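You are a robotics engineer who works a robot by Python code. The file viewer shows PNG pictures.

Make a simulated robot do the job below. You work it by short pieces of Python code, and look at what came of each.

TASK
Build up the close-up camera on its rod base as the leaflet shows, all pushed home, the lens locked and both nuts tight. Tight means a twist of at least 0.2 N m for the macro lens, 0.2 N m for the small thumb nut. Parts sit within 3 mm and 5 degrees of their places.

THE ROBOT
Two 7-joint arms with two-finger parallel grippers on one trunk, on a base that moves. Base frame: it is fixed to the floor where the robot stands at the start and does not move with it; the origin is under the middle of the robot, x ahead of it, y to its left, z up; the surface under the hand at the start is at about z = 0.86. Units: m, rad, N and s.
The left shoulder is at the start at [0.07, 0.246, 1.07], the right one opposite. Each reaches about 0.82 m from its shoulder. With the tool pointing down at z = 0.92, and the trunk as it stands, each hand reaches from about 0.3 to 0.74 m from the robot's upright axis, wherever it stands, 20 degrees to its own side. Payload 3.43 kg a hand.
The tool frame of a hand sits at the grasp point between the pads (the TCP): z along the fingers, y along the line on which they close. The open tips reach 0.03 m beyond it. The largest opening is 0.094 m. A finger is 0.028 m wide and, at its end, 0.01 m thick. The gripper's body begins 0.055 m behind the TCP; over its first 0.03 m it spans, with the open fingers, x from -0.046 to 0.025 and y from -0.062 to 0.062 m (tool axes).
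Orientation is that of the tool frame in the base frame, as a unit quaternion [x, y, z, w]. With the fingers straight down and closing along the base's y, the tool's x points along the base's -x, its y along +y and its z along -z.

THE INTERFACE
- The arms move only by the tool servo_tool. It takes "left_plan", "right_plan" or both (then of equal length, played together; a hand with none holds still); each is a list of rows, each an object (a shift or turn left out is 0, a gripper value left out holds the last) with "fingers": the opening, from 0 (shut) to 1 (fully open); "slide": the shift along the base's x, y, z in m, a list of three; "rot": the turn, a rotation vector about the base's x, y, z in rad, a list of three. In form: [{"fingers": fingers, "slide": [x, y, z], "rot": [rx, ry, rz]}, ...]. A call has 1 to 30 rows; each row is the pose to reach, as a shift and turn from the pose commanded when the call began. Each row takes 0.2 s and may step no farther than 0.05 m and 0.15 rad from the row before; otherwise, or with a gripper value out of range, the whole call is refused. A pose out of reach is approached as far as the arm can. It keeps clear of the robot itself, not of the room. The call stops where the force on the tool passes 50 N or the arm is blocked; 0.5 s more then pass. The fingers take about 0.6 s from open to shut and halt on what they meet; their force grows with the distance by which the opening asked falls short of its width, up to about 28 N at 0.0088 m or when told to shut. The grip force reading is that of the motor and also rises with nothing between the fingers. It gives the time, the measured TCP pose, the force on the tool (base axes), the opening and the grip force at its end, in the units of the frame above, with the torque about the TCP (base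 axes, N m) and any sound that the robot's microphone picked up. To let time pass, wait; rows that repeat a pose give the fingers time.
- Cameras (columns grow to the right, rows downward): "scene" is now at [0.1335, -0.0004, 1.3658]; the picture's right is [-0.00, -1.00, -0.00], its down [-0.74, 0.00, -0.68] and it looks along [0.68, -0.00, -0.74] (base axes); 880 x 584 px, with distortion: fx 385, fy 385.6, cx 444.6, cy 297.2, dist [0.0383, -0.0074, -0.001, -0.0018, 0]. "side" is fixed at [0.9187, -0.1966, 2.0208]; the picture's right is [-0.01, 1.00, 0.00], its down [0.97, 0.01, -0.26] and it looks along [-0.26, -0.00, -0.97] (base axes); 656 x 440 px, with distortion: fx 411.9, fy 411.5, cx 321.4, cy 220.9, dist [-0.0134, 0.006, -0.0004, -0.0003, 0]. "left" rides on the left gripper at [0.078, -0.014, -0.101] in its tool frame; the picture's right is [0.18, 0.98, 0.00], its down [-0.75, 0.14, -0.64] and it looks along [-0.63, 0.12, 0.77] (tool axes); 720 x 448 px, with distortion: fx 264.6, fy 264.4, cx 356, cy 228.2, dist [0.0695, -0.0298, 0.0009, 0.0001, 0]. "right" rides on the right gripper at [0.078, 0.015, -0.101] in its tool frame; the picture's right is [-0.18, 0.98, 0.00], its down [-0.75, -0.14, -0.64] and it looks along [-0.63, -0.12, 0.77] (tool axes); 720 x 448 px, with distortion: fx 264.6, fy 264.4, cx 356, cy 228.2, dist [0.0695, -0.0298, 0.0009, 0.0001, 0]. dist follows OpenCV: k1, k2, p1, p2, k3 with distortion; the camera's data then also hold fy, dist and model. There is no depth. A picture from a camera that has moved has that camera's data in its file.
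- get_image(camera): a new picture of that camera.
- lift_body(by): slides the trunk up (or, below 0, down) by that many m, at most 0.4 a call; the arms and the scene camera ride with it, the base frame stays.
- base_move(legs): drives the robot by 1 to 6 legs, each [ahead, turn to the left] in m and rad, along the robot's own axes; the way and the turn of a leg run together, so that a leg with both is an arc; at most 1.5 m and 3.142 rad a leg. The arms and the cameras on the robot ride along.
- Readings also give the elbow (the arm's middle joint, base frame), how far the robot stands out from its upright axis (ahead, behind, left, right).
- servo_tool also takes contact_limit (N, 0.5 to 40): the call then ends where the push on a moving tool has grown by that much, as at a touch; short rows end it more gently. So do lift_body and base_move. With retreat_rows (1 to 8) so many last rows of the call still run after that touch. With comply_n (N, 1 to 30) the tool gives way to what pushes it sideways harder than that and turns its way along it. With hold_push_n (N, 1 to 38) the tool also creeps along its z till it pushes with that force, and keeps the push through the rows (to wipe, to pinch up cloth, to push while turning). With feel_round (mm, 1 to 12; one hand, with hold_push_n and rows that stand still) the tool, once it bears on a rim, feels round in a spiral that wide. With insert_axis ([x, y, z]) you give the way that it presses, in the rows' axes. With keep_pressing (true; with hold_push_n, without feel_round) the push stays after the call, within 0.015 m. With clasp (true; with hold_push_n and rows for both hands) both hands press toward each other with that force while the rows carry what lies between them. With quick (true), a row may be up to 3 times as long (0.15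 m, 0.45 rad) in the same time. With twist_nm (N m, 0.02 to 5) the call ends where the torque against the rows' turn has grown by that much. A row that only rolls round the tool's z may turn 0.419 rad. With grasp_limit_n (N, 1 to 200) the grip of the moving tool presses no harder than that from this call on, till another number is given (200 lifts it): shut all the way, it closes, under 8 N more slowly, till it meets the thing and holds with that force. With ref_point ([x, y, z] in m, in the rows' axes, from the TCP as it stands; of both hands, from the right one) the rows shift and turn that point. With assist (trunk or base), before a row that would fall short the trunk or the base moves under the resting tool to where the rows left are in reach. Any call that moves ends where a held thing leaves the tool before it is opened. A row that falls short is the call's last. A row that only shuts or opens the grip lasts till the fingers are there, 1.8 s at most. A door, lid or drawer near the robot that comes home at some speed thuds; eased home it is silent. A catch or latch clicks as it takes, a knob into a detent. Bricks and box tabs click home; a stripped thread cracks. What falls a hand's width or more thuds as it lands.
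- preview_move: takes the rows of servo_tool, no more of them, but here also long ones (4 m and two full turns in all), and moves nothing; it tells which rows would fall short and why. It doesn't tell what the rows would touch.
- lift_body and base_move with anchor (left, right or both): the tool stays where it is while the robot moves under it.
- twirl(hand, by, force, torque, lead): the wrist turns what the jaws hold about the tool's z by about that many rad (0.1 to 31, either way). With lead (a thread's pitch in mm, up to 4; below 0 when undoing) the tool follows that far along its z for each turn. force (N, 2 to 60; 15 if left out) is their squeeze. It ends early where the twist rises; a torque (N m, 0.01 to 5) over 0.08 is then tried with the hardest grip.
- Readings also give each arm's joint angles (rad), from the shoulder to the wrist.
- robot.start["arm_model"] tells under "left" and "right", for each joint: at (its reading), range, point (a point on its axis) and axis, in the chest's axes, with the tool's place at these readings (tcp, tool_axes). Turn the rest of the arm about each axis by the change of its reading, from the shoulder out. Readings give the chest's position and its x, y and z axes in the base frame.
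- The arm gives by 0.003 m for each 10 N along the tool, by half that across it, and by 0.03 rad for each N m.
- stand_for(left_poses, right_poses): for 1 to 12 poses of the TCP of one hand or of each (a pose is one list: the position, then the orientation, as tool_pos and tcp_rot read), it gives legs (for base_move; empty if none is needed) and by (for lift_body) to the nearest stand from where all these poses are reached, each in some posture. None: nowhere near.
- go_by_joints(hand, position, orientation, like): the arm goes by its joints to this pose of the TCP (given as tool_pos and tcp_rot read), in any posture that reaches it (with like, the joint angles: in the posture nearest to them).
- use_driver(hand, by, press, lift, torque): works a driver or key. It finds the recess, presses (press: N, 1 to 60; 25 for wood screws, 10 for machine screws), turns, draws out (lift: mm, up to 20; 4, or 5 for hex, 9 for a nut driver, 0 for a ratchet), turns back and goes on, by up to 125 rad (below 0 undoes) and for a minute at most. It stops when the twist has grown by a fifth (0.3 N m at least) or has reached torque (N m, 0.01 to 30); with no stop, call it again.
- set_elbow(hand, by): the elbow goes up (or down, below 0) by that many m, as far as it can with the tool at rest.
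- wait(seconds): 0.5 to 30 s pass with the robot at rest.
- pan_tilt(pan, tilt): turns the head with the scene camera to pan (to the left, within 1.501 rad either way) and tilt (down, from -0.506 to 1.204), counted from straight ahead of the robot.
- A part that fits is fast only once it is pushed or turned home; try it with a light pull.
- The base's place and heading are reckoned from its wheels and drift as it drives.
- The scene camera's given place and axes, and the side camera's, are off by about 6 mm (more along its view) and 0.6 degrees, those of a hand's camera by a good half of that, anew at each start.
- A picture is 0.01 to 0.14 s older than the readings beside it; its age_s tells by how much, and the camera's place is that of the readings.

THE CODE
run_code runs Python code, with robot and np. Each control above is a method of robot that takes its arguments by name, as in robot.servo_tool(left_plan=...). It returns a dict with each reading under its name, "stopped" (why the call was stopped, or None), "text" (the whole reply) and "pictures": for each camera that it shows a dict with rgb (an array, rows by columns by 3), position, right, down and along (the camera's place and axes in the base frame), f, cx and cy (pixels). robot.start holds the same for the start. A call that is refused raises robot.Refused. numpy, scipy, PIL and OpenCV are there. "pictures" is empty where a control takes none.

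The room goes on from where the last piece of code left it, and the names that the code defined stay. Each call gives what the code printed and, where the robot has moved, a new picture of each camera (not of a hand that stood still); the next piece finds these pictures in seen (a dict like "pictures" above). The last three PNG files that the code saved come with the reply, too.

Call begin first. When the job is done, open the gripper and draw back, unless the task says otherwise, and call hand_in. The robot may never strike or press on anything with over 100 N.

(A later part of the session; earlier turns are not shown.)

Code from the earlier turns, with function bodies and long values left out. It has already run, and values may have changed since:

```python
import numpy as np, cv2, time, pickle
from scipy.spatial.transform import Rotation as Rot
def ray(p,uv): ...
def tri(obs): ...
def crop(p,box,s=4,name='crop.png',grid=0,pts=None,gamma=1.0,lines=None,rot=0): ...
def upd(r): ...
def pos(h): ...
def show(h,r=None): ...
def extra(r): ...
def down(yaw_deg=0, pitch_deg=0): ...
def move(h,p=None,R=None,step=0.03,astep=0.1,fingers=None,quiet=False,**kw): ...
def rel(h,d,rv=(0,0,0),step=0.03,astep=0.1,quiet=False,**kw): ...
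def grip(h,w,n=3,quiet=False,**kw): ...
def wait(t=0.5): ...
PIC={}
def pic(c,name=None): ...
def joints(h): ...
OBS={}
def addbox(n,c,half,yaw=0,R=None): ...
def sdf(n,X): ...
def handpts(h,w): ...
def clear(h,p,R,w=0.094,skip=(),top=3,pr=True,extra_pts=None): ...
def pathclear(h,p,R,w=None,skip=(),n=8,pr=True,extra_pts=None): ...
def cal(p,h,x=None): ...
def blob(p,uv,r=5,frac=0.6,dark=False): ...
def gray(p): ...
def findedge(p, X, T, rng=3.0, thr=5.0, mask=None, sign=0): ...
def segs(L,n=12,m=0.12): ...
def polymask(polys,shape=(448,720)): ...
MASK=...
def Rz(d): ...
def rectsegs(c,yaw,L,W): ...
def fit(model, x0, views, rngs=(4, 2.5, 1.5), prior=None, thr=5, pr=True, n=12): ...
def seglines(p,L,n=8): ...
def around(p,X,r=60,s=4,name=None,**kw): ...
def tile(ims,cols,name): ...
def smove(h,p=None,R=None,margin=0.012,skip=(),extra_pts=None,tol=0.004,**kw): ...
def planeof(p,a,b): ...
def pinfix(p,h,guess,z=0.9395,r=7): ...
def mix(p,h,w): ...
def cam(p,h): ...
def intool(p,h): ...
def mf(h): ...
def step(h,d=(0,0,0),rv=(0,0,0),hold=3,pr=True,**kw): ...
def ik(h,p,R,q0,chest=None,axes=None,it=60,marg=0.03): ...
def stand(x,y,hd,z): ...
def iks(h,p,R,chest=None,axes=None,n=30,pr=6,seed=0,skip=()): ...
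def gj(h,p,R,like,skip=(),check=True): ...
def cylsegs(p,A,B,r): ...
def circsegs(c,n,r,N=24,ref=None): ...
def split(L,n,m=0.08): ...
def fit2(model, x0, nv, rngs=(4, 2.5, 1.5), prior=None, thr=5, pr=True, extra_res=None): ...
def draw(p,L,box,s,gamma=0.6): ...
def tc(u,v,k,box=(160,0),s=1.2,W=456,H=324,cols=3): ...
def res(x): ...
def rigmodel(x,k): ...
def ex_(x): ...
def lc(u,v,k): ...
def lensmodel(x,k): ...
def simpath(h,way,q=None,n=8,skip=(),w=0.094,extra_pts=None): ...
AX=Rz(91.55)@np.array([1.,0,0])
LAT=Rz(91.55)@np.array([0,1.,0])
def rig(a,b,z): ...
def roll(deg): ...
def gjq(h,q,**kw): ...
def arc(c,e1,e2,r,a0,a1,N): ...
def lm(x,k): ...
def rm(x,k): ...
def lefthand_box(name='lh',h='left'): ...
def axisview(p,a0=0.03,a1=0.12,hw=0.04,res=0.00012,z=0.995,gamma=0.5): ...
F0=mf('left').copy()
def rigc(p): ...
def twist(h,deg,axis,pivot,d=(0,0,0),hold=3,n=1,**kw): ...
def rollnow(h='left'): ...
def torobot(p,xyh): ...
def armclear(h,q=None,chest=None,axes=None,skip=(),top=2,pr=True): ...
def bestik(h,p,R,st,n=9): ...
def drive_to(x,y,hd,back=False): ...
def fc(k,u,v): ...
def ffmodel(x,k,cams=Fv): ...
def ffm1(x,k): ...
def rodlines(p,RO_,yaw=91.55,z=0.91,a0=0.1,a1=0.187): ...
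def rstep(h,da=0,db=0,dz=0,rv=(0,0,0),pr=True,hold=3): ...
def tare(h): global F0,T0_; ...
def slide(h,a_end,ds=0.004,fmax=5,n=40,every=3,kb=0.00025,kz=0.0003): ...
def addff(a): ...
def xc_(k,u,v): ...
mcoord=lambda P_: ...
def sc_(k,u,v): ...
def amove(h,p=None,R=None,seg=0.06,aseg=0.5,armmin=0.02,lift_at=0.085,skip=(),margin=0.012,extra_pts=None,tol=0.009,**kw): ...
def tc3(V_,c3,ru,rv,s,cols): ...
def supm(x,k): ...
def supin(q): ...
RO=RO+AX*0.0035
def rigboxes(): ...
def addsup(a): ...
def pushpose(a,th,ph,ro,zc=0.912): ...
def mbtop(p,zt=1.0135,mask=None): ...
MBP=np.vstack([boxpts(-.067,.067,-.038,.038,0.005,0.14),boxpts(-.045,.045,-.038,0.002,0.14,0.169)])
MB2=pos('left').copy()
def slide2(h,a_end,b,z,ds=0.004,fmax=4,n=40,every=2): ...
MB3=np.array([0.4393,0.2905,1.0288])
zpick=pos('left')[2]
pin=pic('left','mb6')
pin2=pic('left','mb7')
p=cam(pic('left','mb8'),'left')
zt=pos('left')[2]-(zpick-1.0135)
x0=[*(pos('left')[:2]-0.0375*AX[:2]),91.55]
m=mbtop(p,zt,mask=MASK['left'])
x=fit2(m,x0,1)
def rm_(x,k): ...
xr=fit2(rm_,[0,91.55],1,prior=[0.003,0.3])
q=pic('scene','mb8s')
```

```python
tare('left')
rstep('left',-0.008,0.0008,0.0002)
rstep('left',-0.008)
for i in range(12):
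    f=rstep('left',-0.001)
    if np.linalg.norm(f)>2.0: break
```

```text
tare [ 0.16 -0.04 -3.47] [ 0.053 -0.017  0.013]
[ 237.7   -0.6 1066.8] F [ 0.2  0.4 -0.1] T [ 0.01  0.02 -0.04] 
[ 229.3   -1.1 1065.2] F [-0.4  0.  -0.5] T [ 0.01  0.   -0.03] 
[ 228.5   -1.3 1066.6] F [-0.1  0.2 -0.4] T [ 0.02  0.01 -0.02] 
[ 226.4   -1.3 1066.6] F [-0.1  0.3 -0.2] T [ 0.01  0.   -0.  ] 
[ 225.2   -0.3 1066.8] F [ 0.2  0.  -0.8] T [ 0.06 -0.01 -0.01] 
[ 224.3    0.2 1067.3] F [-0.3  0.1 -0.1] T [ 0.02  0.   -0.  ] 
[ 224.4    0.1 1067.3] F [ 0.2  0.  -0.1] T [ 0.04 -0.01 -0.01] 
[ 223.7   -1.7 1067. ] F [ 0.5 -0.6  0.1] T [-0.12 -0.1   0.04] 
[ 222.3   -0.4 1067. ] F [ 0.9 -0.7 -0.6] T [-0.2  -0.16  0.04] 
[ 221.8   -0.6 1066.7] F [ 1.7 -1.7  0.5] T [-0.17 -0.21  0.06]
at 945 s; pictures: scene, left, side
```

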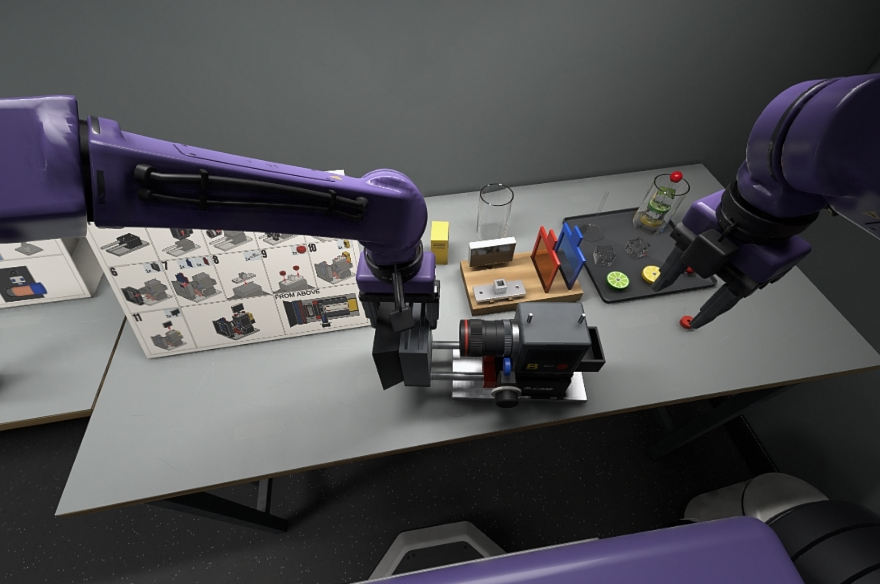

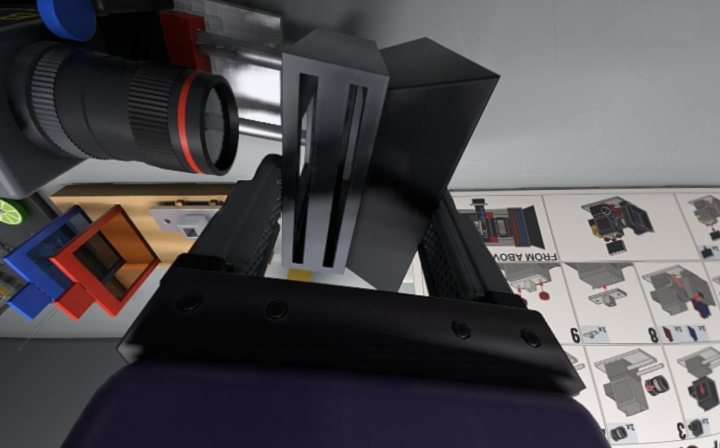

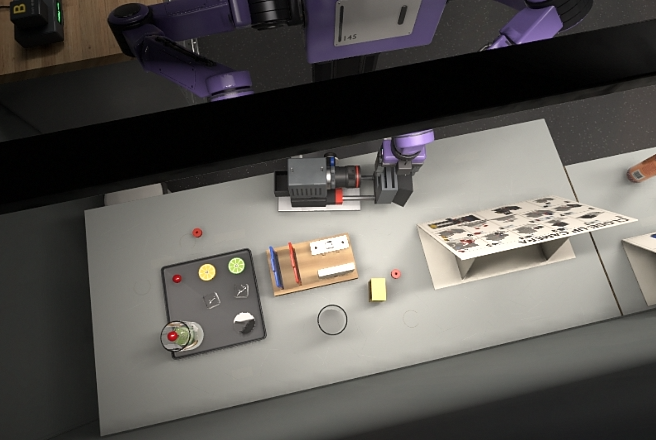

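```python
f=rstep('left',0,-0.001)
for i in range(8):
    f=rstep('left',-0.001,np.clip(0.0005*f[1],-.0008,.0008),np.clip(0.0002*f[2],-.0005,.0005))
    if np.linalg.norm(f)>3.0: break
```

```text
[ 220.8   -0.7 1067.5] F [ 1.1 -1.2 -0.7] T [-0.29 -0.08  0.06] 
[ 219.3   -2.7 1067.9] F [-0.1 -0.3 -0.6] T [-0.04  0.07 -0.01] 
[ 218.1   -1.6 1066.7] F [-0.3 -0.2 -0.1] T [-0.06  0.07  0.01] 
[ 217.    -1.3 1066.6] F [ 0.3 -0.1  0. ] T [-0.    0.01 -0.  ] 
[ 216.4   -2.5 1065.3] F [ 0.1  0.3 -0.4] T [ 0.08 -0.04 -0.01] 
[ 215.3   -2.  1066.6] F [0.2 0.2 0.1] T [-0.03  0.02 -0.  ] 
[ 214.3   -1.  1065.5] F [-0.1 -0.1 -0.3] T [-0.05  0.    0.01] 
[ 214.2   -0.9 1065.5] F [ 0.2 -0.4 -0.1] T [-0.08  0.03  0.01] 
[ 212.3   -2.  1067.6] F [-0.  -0.3 -0.3] T [-0.09 -0.01  0.02]
at 953 s; pictures: scene, left, side
```

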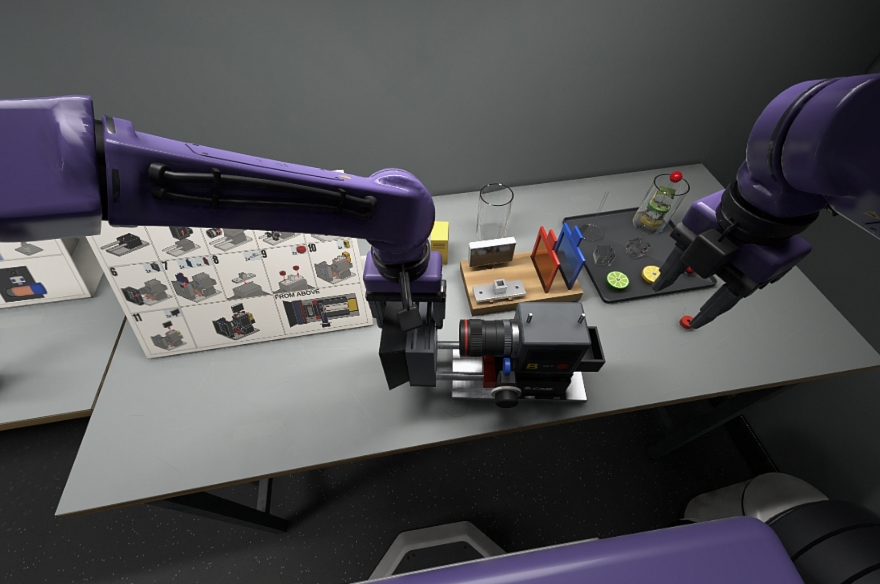

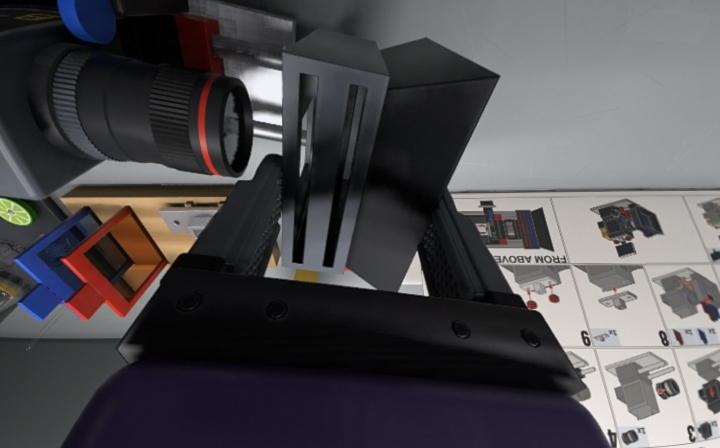

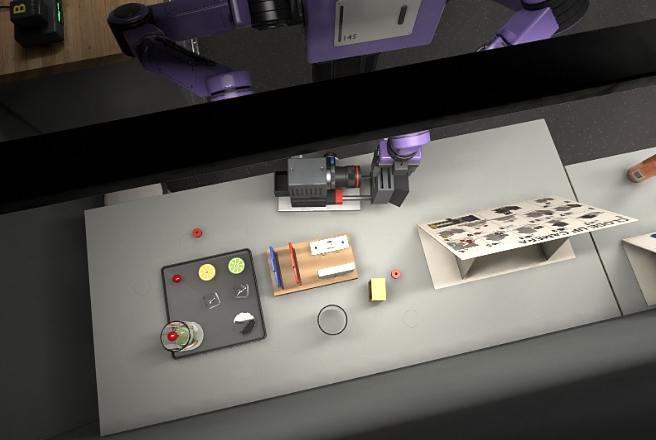

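```python
slide('left',0.182,ds=0.003,fmax=3,every=2)
for i in range(14):
    f=rstep('left',-0.001,np.clip(0.0004*f[1],-.0005,.0005),np.clip(0.0002*f[2],-.0005,.0005))
    if np.linalg.norm(f)>3.0: break
q=pic('scene');around(q,rig(0.14,0,0.98),(70,60),7,'b.png',gamma=0.6)
q=pic('side');around(q,rig(0.14,0,0.98),(50,40),10,'a.png',gamma=0.6)
```

```text
[ 208.8   -1.9 1065.5] F [-0.1  0.1 -0.2] T [ 0.02  0.   -0.01] 
[ 203.1   -1.4 1065.5] F [0.1 0.1 0.7] T [ 0.11 -0.01 -0.  ] 
[ 197.1   -1.2 1066.9] F [-0.1 -0.7 -0.1] T [-0.05 -0.02  0.04] 
[ 191.2   -2.  1066.2] F [ 0.4 -0.2  0.8] T [-0.02  0.03 -0.  ] 
[ 184.1   -1.3 1065.9] F [ 0.3 -0.6  0.2] T [-0.07 -0.    0.04] 
[ 182.    -2.7 1066.5] F [-0.5  0.1 -0.6] T [-0.01 -0.01 -0.01] 
[ 182.    -2.6 1066.4] F [ 0.   0.  -0.2] T [ 0.01  0.01 -0.03] 
[ 179.8   -2.4 1067.1] F [-0.2 -0.   0. ] T [ 0.01  0.   -0.01] 
[ 180.1   -3.2 1065.5] F [-0.1  0.5 -0.3] T [ 0.03  0.   -0.01] 
[ 177.1   -0.4 1066.8] F [ 0.2 -0.2  0.5] T [-0.07 -0.    0.05] 
[ 177.5   -2.1 1066.6] F [ 0.3 -0.1  1.1] T [ 0.04 -0.01  0.01] 
[ 177.5   -2.1 1066.6] F [0.4 0.1 0.8] T [ 0.03  0.01 -0.05] 
[ 175.6   -1.9 1066.6] F [0.2 0.  0.8] T [ 0.02 -0.01 -0.  ] 
[ 174.8   -2.6 1066.4] F [ 0.9  0.3 -0.4] T [ 0.05 -0.1   0.01] 
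[ 174.7   -2.8 1066.3] F [2.3 0.7 0.3] T [-0.03 -0.15  0.03] 
[ 174.6   -2.6 1066.3] F [ 4.1 -0.1  1.1] T [-0.04 -0.17  0.08]
at 971 s; pictures: scene, left, side, b.png, a.png
```

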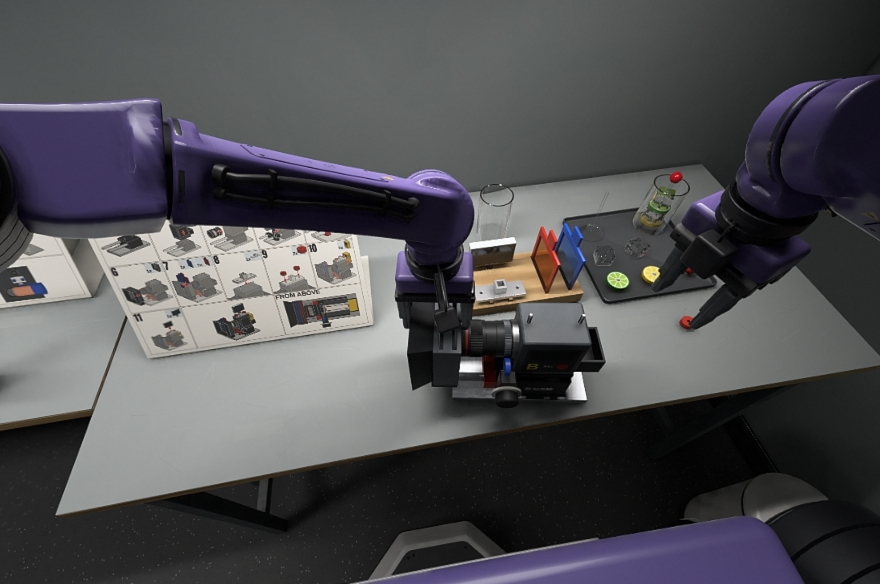

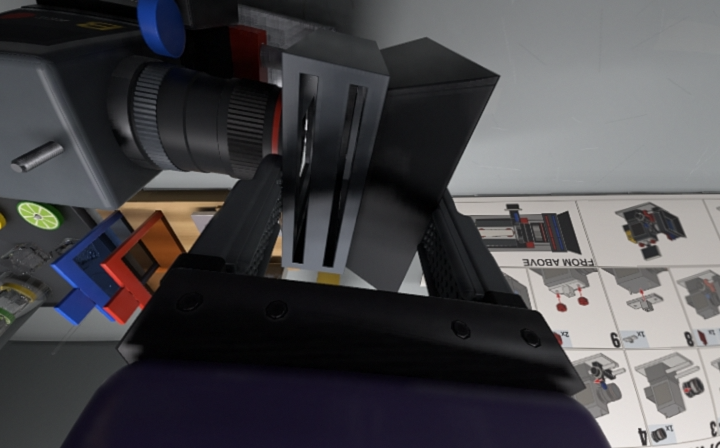

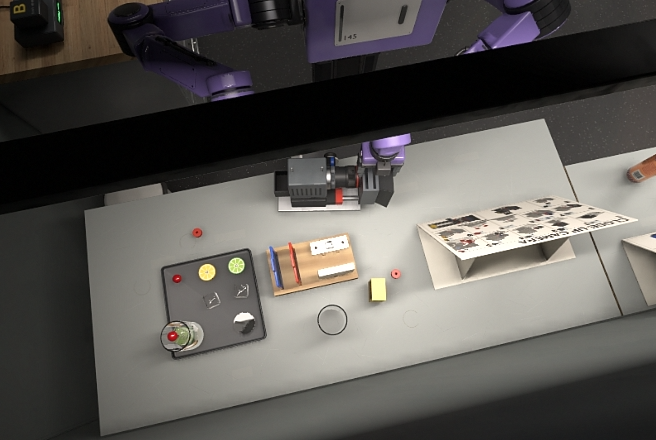

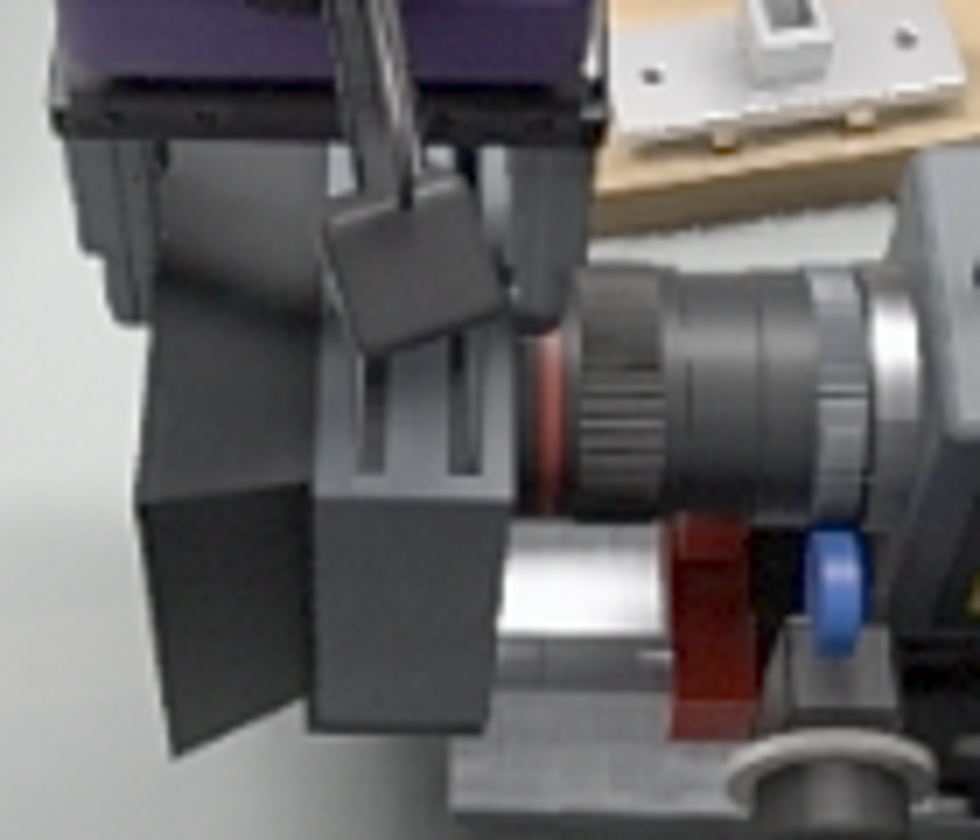

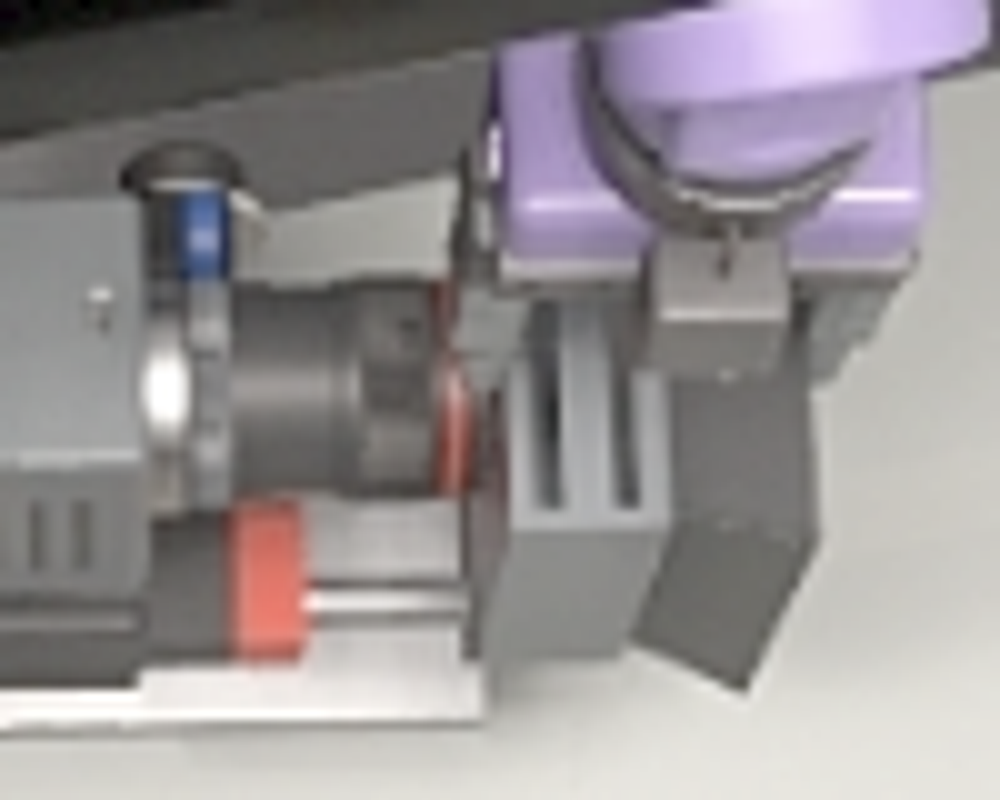

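```python
f=rstep('left',0,0,-0.0007)
f=rstep('left',0.001,0,0)
print(f)
r=upd(robot.servo_tool(left_plan=[{'fingers':float(w/0.094)} for w in(0.070,0.076,0.080,0.084,0.088,0.092,0.094)],grasp_limit_n=200));extra(r);show('left')
move('left',pos('left')+[0,0,0.06],step=0.012,contact_limit=4,tol=0.009)
addbox('matte',rig(0.175,0,0.978),[0.038,0.067,0.082],91.55)
p=cam(pic('left','mb9'),'left')
m=mbtop(p,1.0505,mask=MASK['left']);x=fit2(m,[*rig(0.138,0,0)[:2],91.55],1);print('box back centre',rigc([x[0],x[1],zt]))
draw(p,m(x,0)[2],(140,0,540,300),3).save('a.png')
```

```text
[ 174.5   -2.6 1066.3] F [4.6 0.1 0.6] T [-0.02 -0.15  0.05] 
[ 174.6   -2.8 1066.2] F [3.  0.6 1.2] T [ 0.03 -0.09  0.05] 
[3.0481 0.6278 1.17  ]
  >> left joints allow a turn about the tool's z of: [5.411, -1.745]
left pos [ 0.5223 -0.0572  1.066 ] x [-1.    -0.028  0.002] z [-0.002 -0.    -1.   ] F [0.2, 0.6, -0.3] T [-0.01, -0.05, -0.01] open 0.0918 grip 0.1 stop None
  >> left joints allow a turn about the tool's z of: [5.411, -2.094]
left pos [ 0.5213 -0.0579  1.1265] x [-1.    -0.028 -0.   ] z [ 0.  0. -1.] F [-0.2, -1.2, -0.7] T [0.0, 0.01, 0.02] open 0.0918 grip 0.1 stop None
fit [ 0.5217 -0.0909 91.6389] n 32 med px 0.51
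box back centre [ 0.1394 -0.001   1.0499]
at 978 s; pictures: scene, left, side, a.png
```

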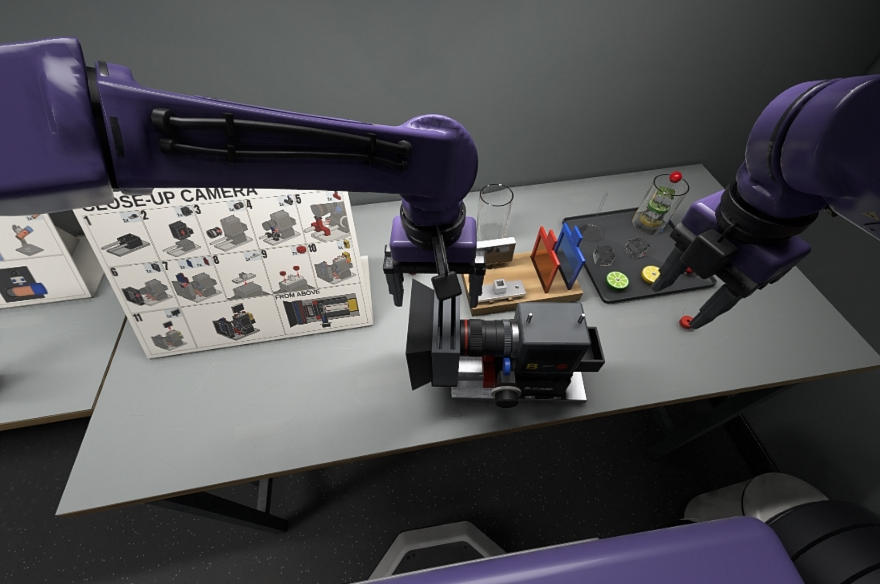

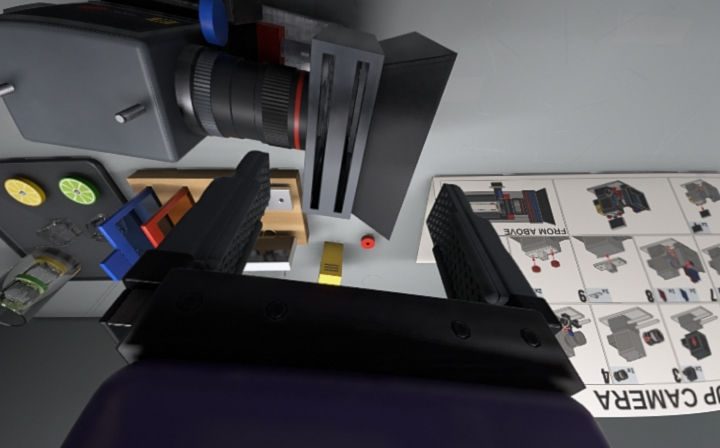

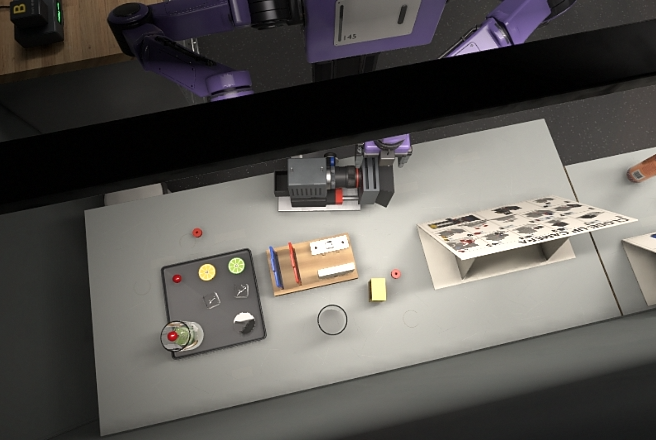

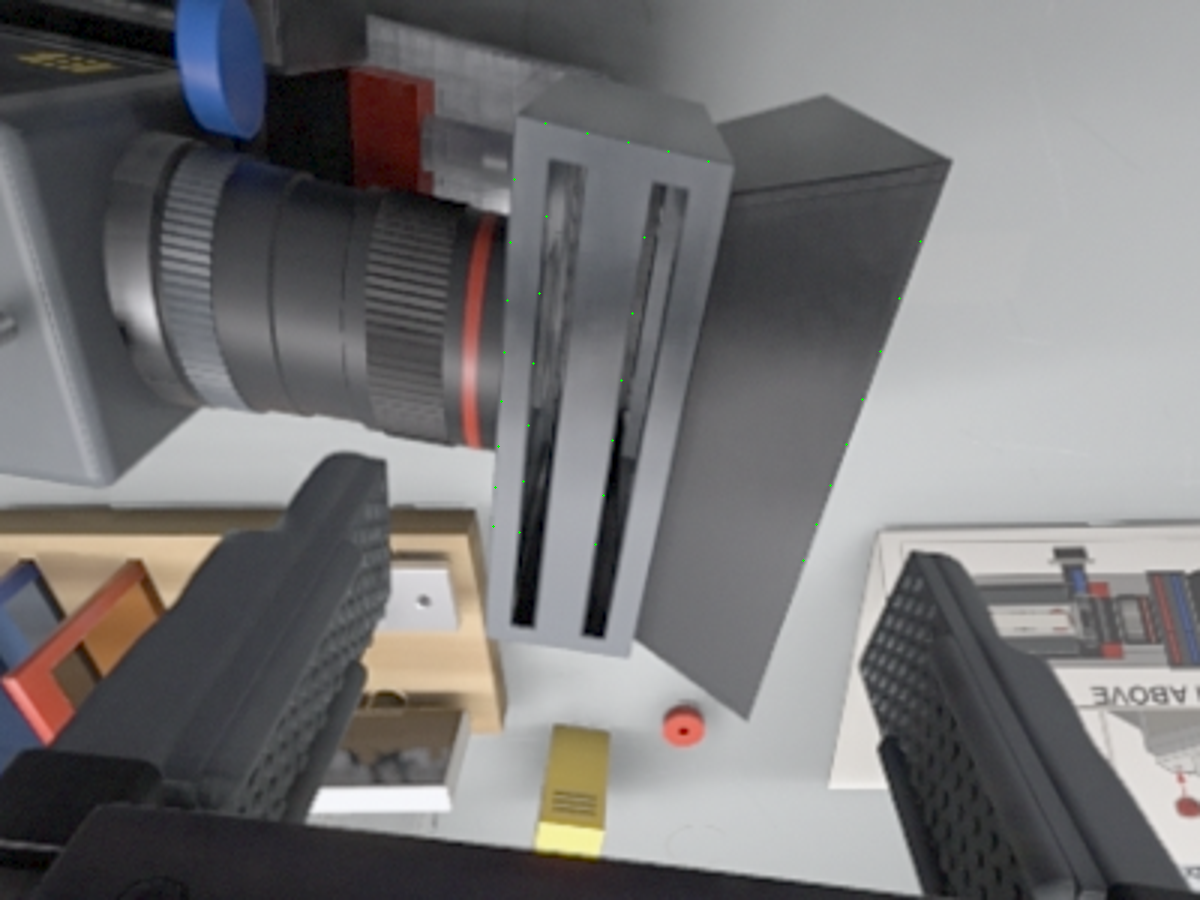

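```python
amove('left',[0.50,0.0,1.17],down(1.55))
amove('left',[0.45,0.22,1.17],down(1.55))
simpath('right',[(np.array([0.62,-0.36,1.15]),down(60)),(np.array([0.73,-0.30,1.11]),down(12)),(np.array([0.74,-0.17,1.08]),down(12))],w=0.05)
amove('right',[0.62,-0.36,1.15],down(60))
amove('right',[0.73,-0.30,1.11],down(12))
grip('right',0.094,n=4);wait(0.5)
p=pic('right','rk0');joints('right')
crop(p,(100,0,620,320),2.5,'a.png',grid=40,gamma=0.8)
```

```text
True [ 2.34  1.23  0.93  1.84 -0.68 -1.95  0.33] elb [ 0.35 -0.56  1.32] (0.0942, 'finger', 'studR')
True [ 2.11  0.76  0.87  1.33 -0.62 -1.65  0.88] elb [ 0.44 -0.46  1.35] (0.08, 'finger', 'rack')
True [ 1.96  0.43  0.93  1.14 -0.57 -1.57  0.99] elb [ 0.48 -0.37  1.34] (0.05, 'finger', 'rack')
  >> right joints allow a turn about the tool's z of: [2.967, -4.189]
right pos [ 0.7308 -0.3004  1.1109] x [-0.979 -0.205  0.002] z [-0.002 -0.    -1.   ] F [-0.4, 0.3, 0.1] T [0.0, 0.0, 0.01] open 0.0936 grip 0.0 stop None
right [2.119, 0.75, 0.846, 1.326, -0.609, -1.644, 0.873] elbow [0.4409, -0.4592, 1.3557] chest [0.0868, -0.0977, 1.2522]
at 993 s; pictures: scene, right, left, side, a.png
```

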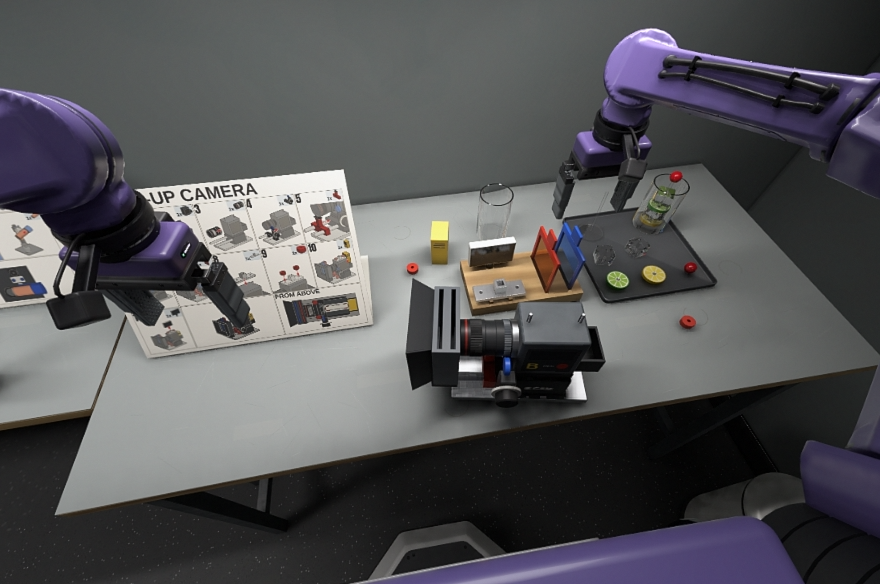

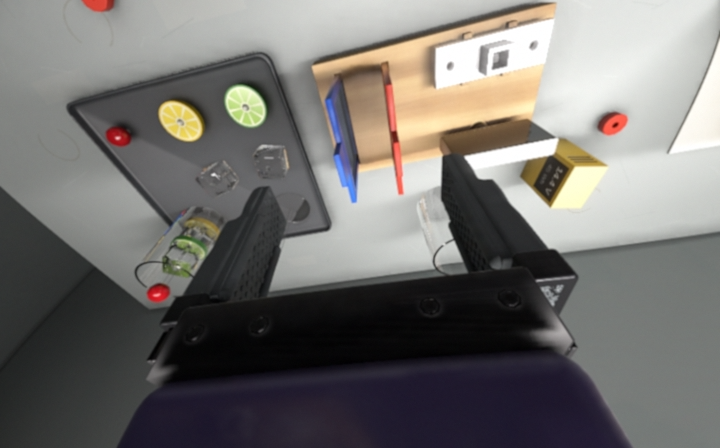

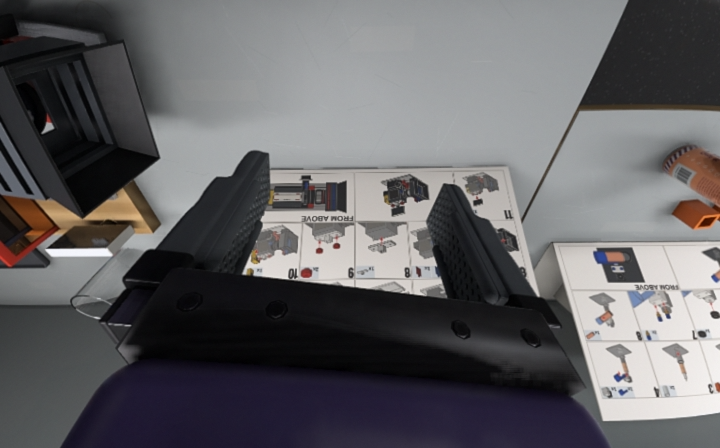

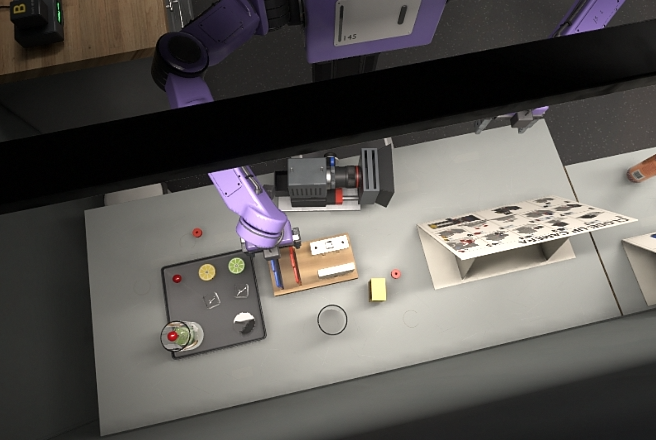

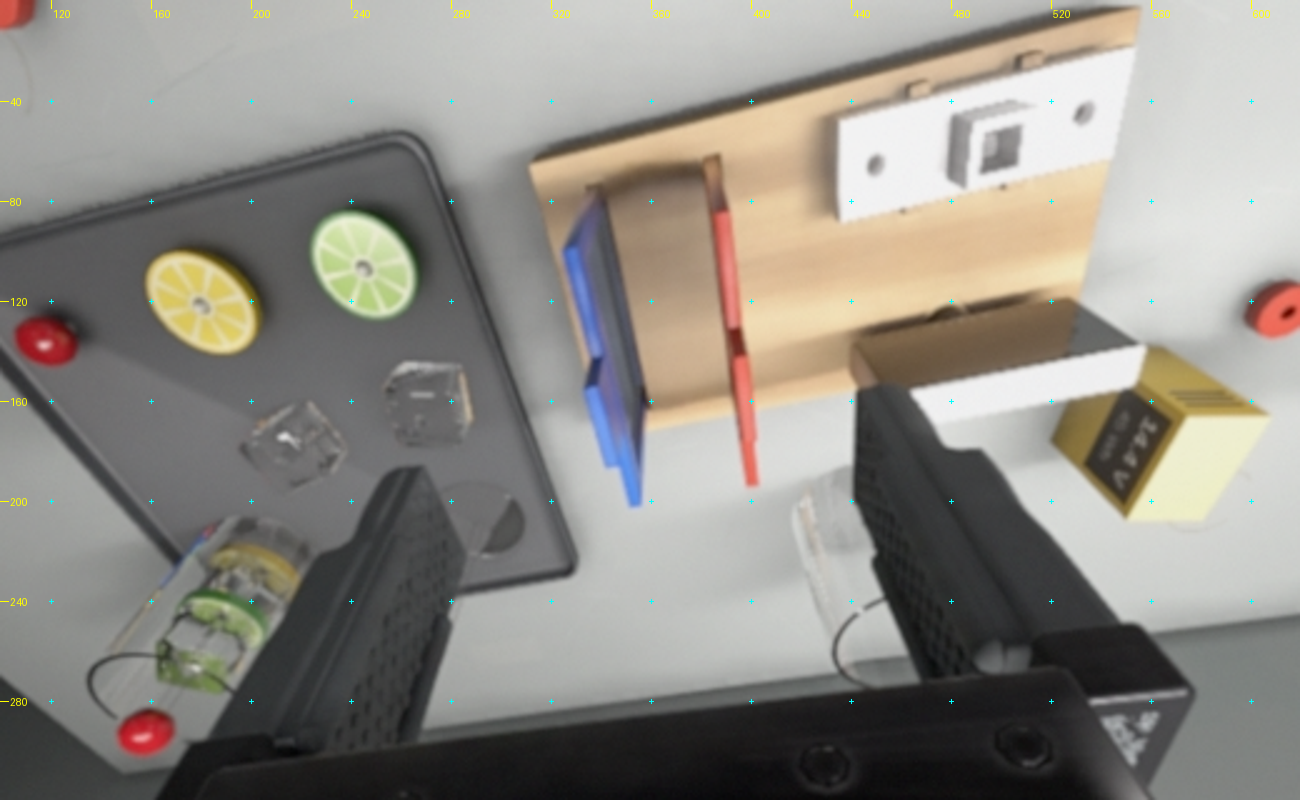

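```python
amove('right',[0.76,-0.35,1.08],down(100));wait(0.5);pic('right','rk1')
amove('right',[0.745,-0.17,1.07],down(12));wait(0.5);pic('right','rk2')
amove('right',[0.735,-0.22,1.07],down(-65));wait(0.5);pic('right','rk3');joints('right')
for k,n in enumerate(('rk1','rk2','rk3')): crop(PIC[n],(160,0,560,280),3,'abc'[k]+'.png',grid=20,gamma=0.8)
```

```text
right [2.143, 0.424, 0.581, 1.26, -0.405, -1.363, 2.114] elbow [0.4585, -0.3765, 1.377] chest [0.0858, -0.0978, 1.2504]
at 1010 s; pictures: scene, right, side, a.png, b.png, c.png
```

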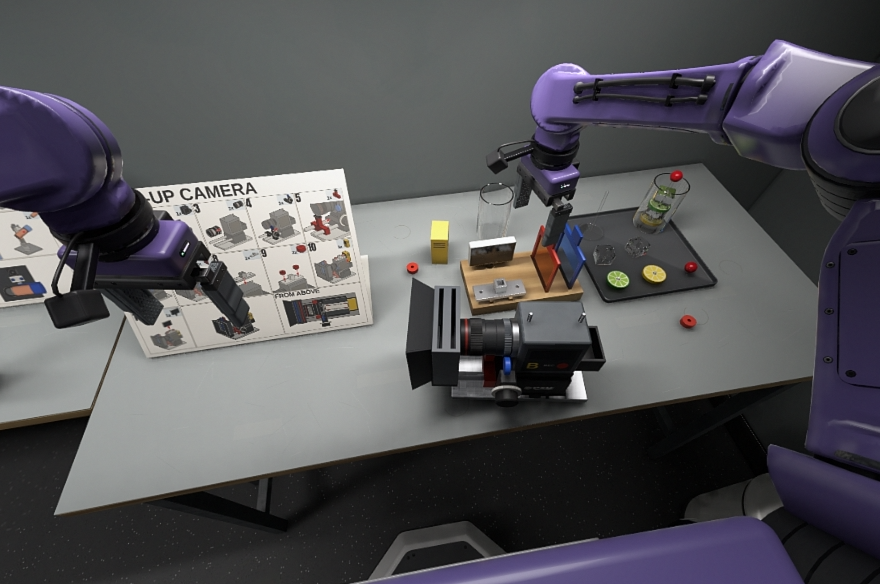

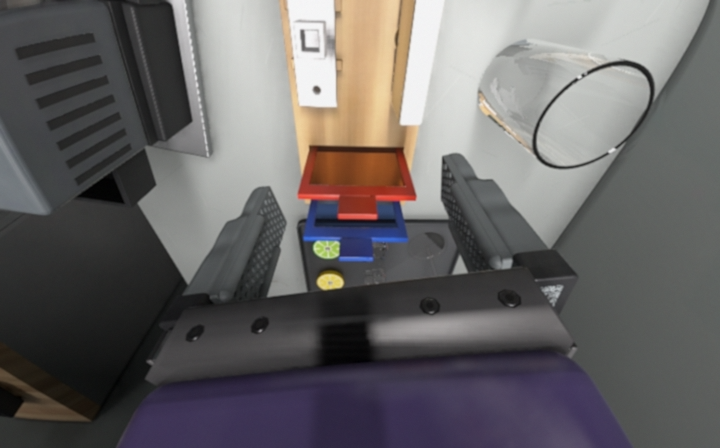

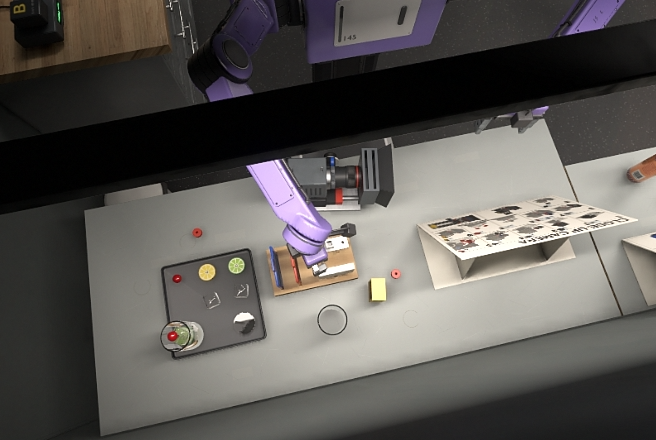

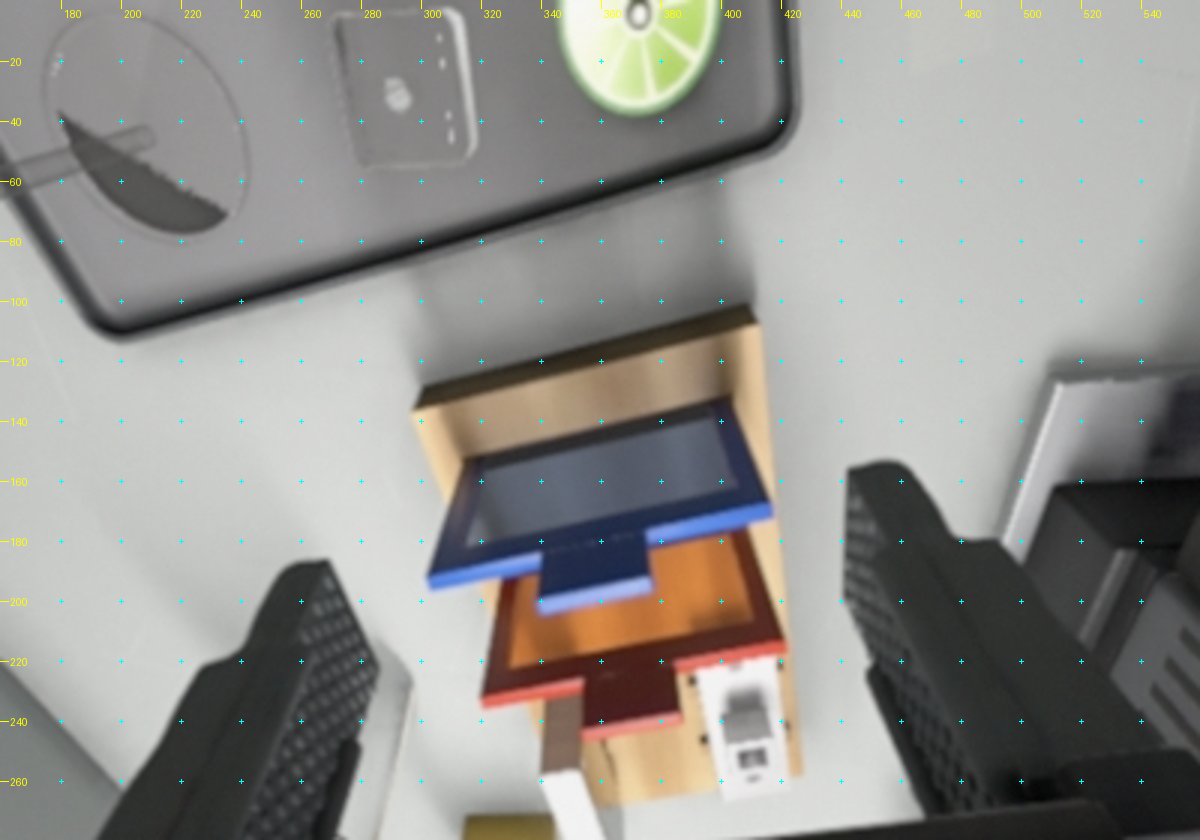

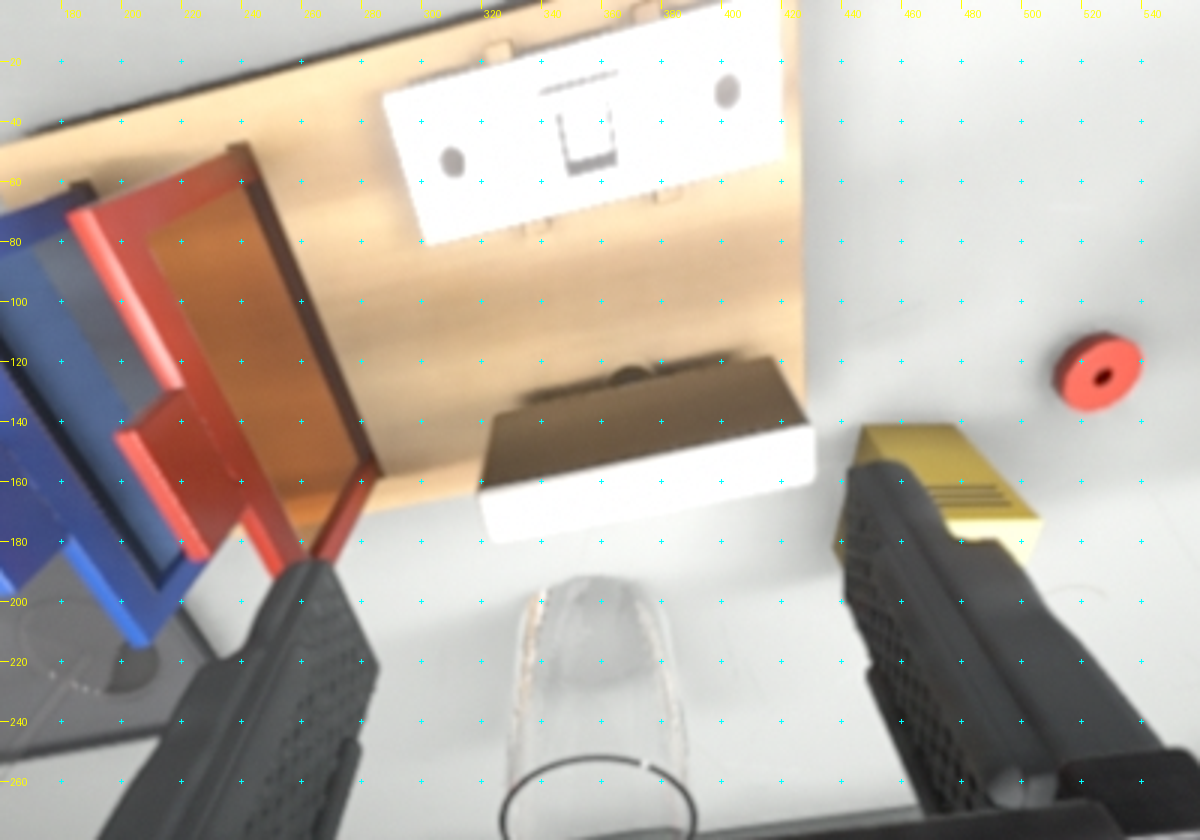

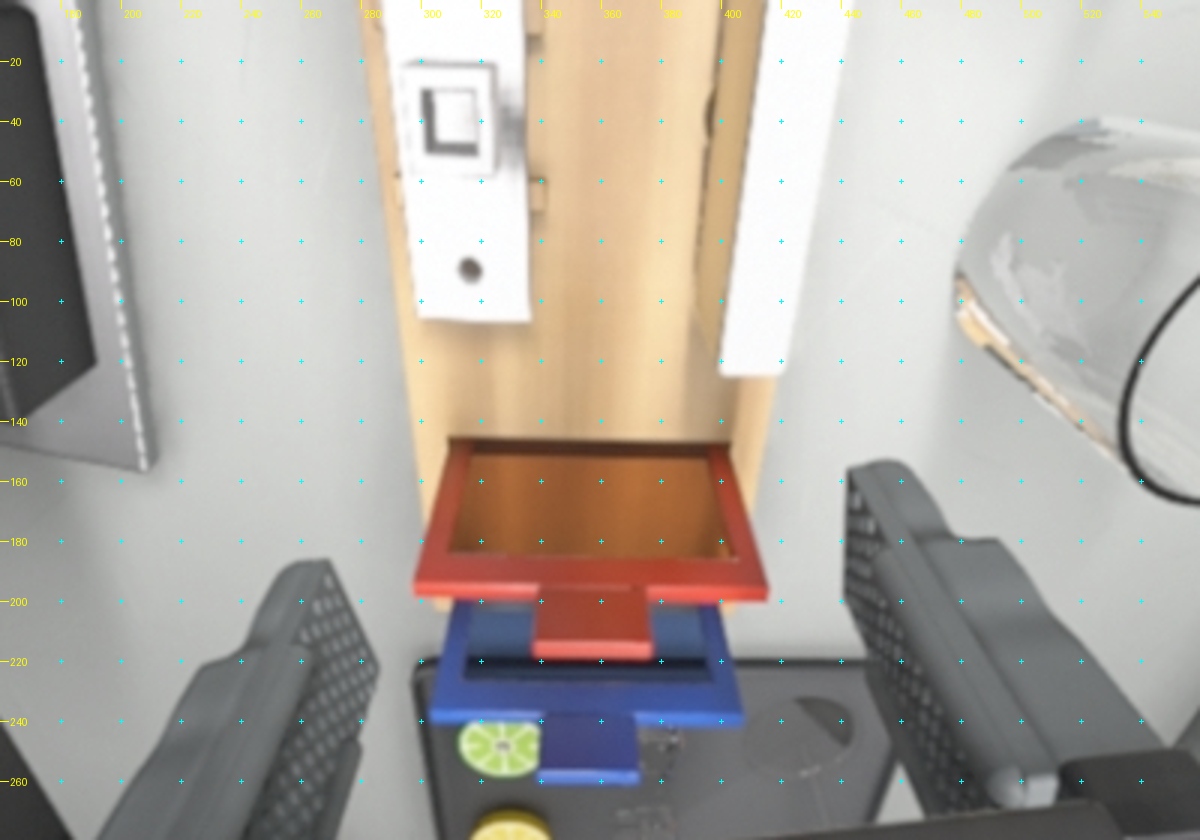

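```python
V=[cam(PIC[n],'right') for n in('rk0','rk1','rk2','rk3')]
c3=lambda x,y:(160+x/3-0.5,y/3-0.5);c0=lambda x,y:(100+x/2.5-0.5,y/2.5-0.5)
D={'Bfn':[(0,c0(572,250)),(1,c3(772,510)),(3,c3(432,716))],'Bff':[(0,c0(636,503)),(1,c3(430,583)),(3,c3(744,719))],
'Btn':[(0,c0(591,390)),(1,c3(651,583)),(3,c3(540,776))],'Btf':[(0,c0(612,463)),(1,c3(539,607)),(3,c3(639,778))],
'Rfn':[(0,c0(722,213)),(1,c3(786,647)),(3,c3(415,590))],'Rff':[(0,c0(752,484)),(1,c3(483,702)),(3,c3(768,594))],
'Rtn':[(0,c0(740,357)),(1,c3(682,717)),(3,c3(533,649))],'Rtf':[(0,c0(751,437)),(1,c3(583,734)),(3,c3(652,651))]}
X={}
for k,o in D.items():
    X[k],e=tri([(V[i],uv) for i,uv in o]);print(k,X[k].round(4),e)
for c in'BR':
    d=X[c+'ff']-X[c+'fn'];print(c,'w',np.linalg.norm(d).round(4),'yaw',np.degrees(np.arctan2(d[1],d[0])).round(2),'frame mid',((X[c+'ff']+X[c+'fn'])/2).round(4),'tab mid',((X[c+'tf']+X[c+'tn'])/2).round(4),'tab w',np.linalg.norm(X[c+'tf']-X[c+'tn']).round(4))
# rack corner and slot
print(tri([(V[0],c0(530,163)),(V[1],c3(757,323))]))
print(tri([(V[0],c0(712,156)),(V[2],c3(238,144)),(V[3],c3(448,440))]))
```

```text
Bfn [ 0.7087 -0.3236  0.9779] [[-1.0, -0.5], [-0.6, 0.8], [-0.0, -0.3]]
Bff [ 0.8086 -0.3004  0.977 ] [[-0.2, 0.6], [-0.4, 0.2], [-0.8, -0.6]]
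Btn [ 0.7444 -0.3166  1.0036] [[-0.4, -0.8], [-0.8, 0.5], [-0.1, 0.1]]
Btf [ 0.7737 -0.3097  1.0035] [[-0.2, 0.8], [0.1, -0.0], [-0.5, -0.5]]
Rfn [ 0.6973 -0.2755  0.9782] [[-0.6, -0.1], [-0.5, 0.3], [-0.4, -0.2]]
Rff [ 0.7972 -0.2522  0.9773] [[-0.3, -0.1], [-0.5, 0.4], [-0.4, -0.3]]
Rtn [ 0.7323 -0.2685  1.0039] [[-0.6, -0.6], [-0.1, 0.5], [0.4, -0.1]]
Rtf [ 0.7624 -0.2612  1.0033] [[-1.0, 0.8], [-0.0, 0.5], [-0.7, -1.0]]
B w 0.1026 yaw 13.07 frame mid [ 0.7587 -0.312   0.9774] tab mid [ 0.759  -0.3132  1.0036] tab w 0.0301
R w 0.1026 yaw 13.11 frame mid [ 0.7473 -0.2638  0.9778] tab mid [ 0.7474 -0.2649  1.0036] tab w 0.031
(array([ 0.7001, -0.3467,  0.8834]), [[-0.1, -0.1], [-0.1, 0.1]])
(array([ 0.6955, -0.2707,  0.8881]), [[-0.2, 0.2], [1.2, -0.5], [-0.0, 0.9]])
at 1010 s; pictures: none, as the robot has not moved
```

```python
def filt_segs(c,R,W=0.1025,t=0.005,tw=0.030,th=0.026,H=0.088,campos=None,full=False):
    # c: centre of frame top; R columns: width dir, normal, up
    P=lambda w,n,h:np.array(c)+R@np.array([w,n,h]);L=[]
    for sn in(-1,1):
        n=sn*t/2
        L+=split([(P(-W/2,n,0),P(-tw/2-0.012,n,0)),(P(W/2,n,0),P(tw/2+0.012,n,0))],5)+split([(P(-tw/2,n,th),P(tw/2,n,th))],5)
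    sn=np.sign((np.array(campos)-c)@R[:,1]);cw=(np.array(campos)-c)@R[:,0]
    for sw in(-1,1):
        s2=sn if sw*cw<W/2 else -sn
        L+=split([(P(sw*W/2,s2*t/2,-0.004),P(sw*W/2,s2*t/2,-H))],10)
        s3=sn if sw*cw<tw/2 else -sn
        L+=split([(P(sw*tw/2,s3*t/2,0.003),P(sw*tw/2,s3*t/2,th-0.002))],4)
    return L
def fR(yaw,lean,roll=0): return Rot.from_euler('ZXY',[yaw,lean,roll],degrees=True).as_matrix()
FIL={}
for c,vs in(('B',[0,1,3]),('R',[0,1,2,3])):
    c0_=(X[c+'ff']+X[c+'fn'])/2
    def fm(x,k):
        p=V[vs[k]];return p,MASK['right'],filt_segs(x[:3],fR(x[3],x[4]),x[5],x[6],x[7],x[8],campos=p['position'])
    x=fit2(fm,[*c0_,13.1,2.4,0.1025,0.005,0.030,0.026],len(vs),rngs=(2,1.5),prior=[.003,.003,.003,2,2,.003,.002,.003,.003]);FIL[c]=x
    tile([draw(fm(x,k)[0],fm(x,k)[2],[(290,50,450,220),(280,120,440,290),(170,30,330,200),(280,120,440,290)][vs[k]],4) for k in range(len(vs))],2,c+'.png')
q=intool(PIC['rk2'],'right')
for uv in[(330,562),(300,563),(275,590),(245,655),(205,665),(140,760),(378,668),(848,468),(895,463),(925,490),(952,537),(998,541),(1050,625)]:
    o,d=ray(q,c3(*uv));print(uv,[(o+d*(xx-o[0])/d[0]).round(4) for xx in(0.014,)])
```

```text
fit [ 0.7584 -0.3123  0.9778 13.0501  2.124   0.1027  0.0053  0.0307  0.026 ] n 166 med px 0.27
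fit [ 0.7473 -0.264   0.9782 13.4757  2.8679  0.1017  0.0059  0.0312  0.0259] n 221 med px 0.24
(330, 562) [array([ 0.014 , -0.0463,  0.0249])]
(300, 563) [array([ 0.014 , -0.0524,  0.0264])]
(275, 590) [array([ 0.014 , -0.0547,  0.018 ])]
(245, 655) [array([ 0.014 , -0.0538, -0.001 ])]
(205, 665) [array([ 0.014 , -0.06  , -0.0021])]
(140, 760) [array([ 0.014 , -0.0614, -0.0228])]
(378, 668) [array([ 0.014 , -0.0301, -0.0099])]
(848, 468) [array([0.014 , 0.047 , 0.0267])]
(895, 463) [array([0.014 , 0.0544, 0.0254])]
(925, 490) [array([0.014 , 0.0559, 0.0148])]
(952, 537) [array([0.014 , 0.055 , 0.0003])]
(998, 541) [array([ 0.014 ,  0.0602, -0.0027])]
(1050, 625) [array([ 0.014 ,  0.0586, -0.0225])]
at 1010 s; pictures: B.png, R.png
```

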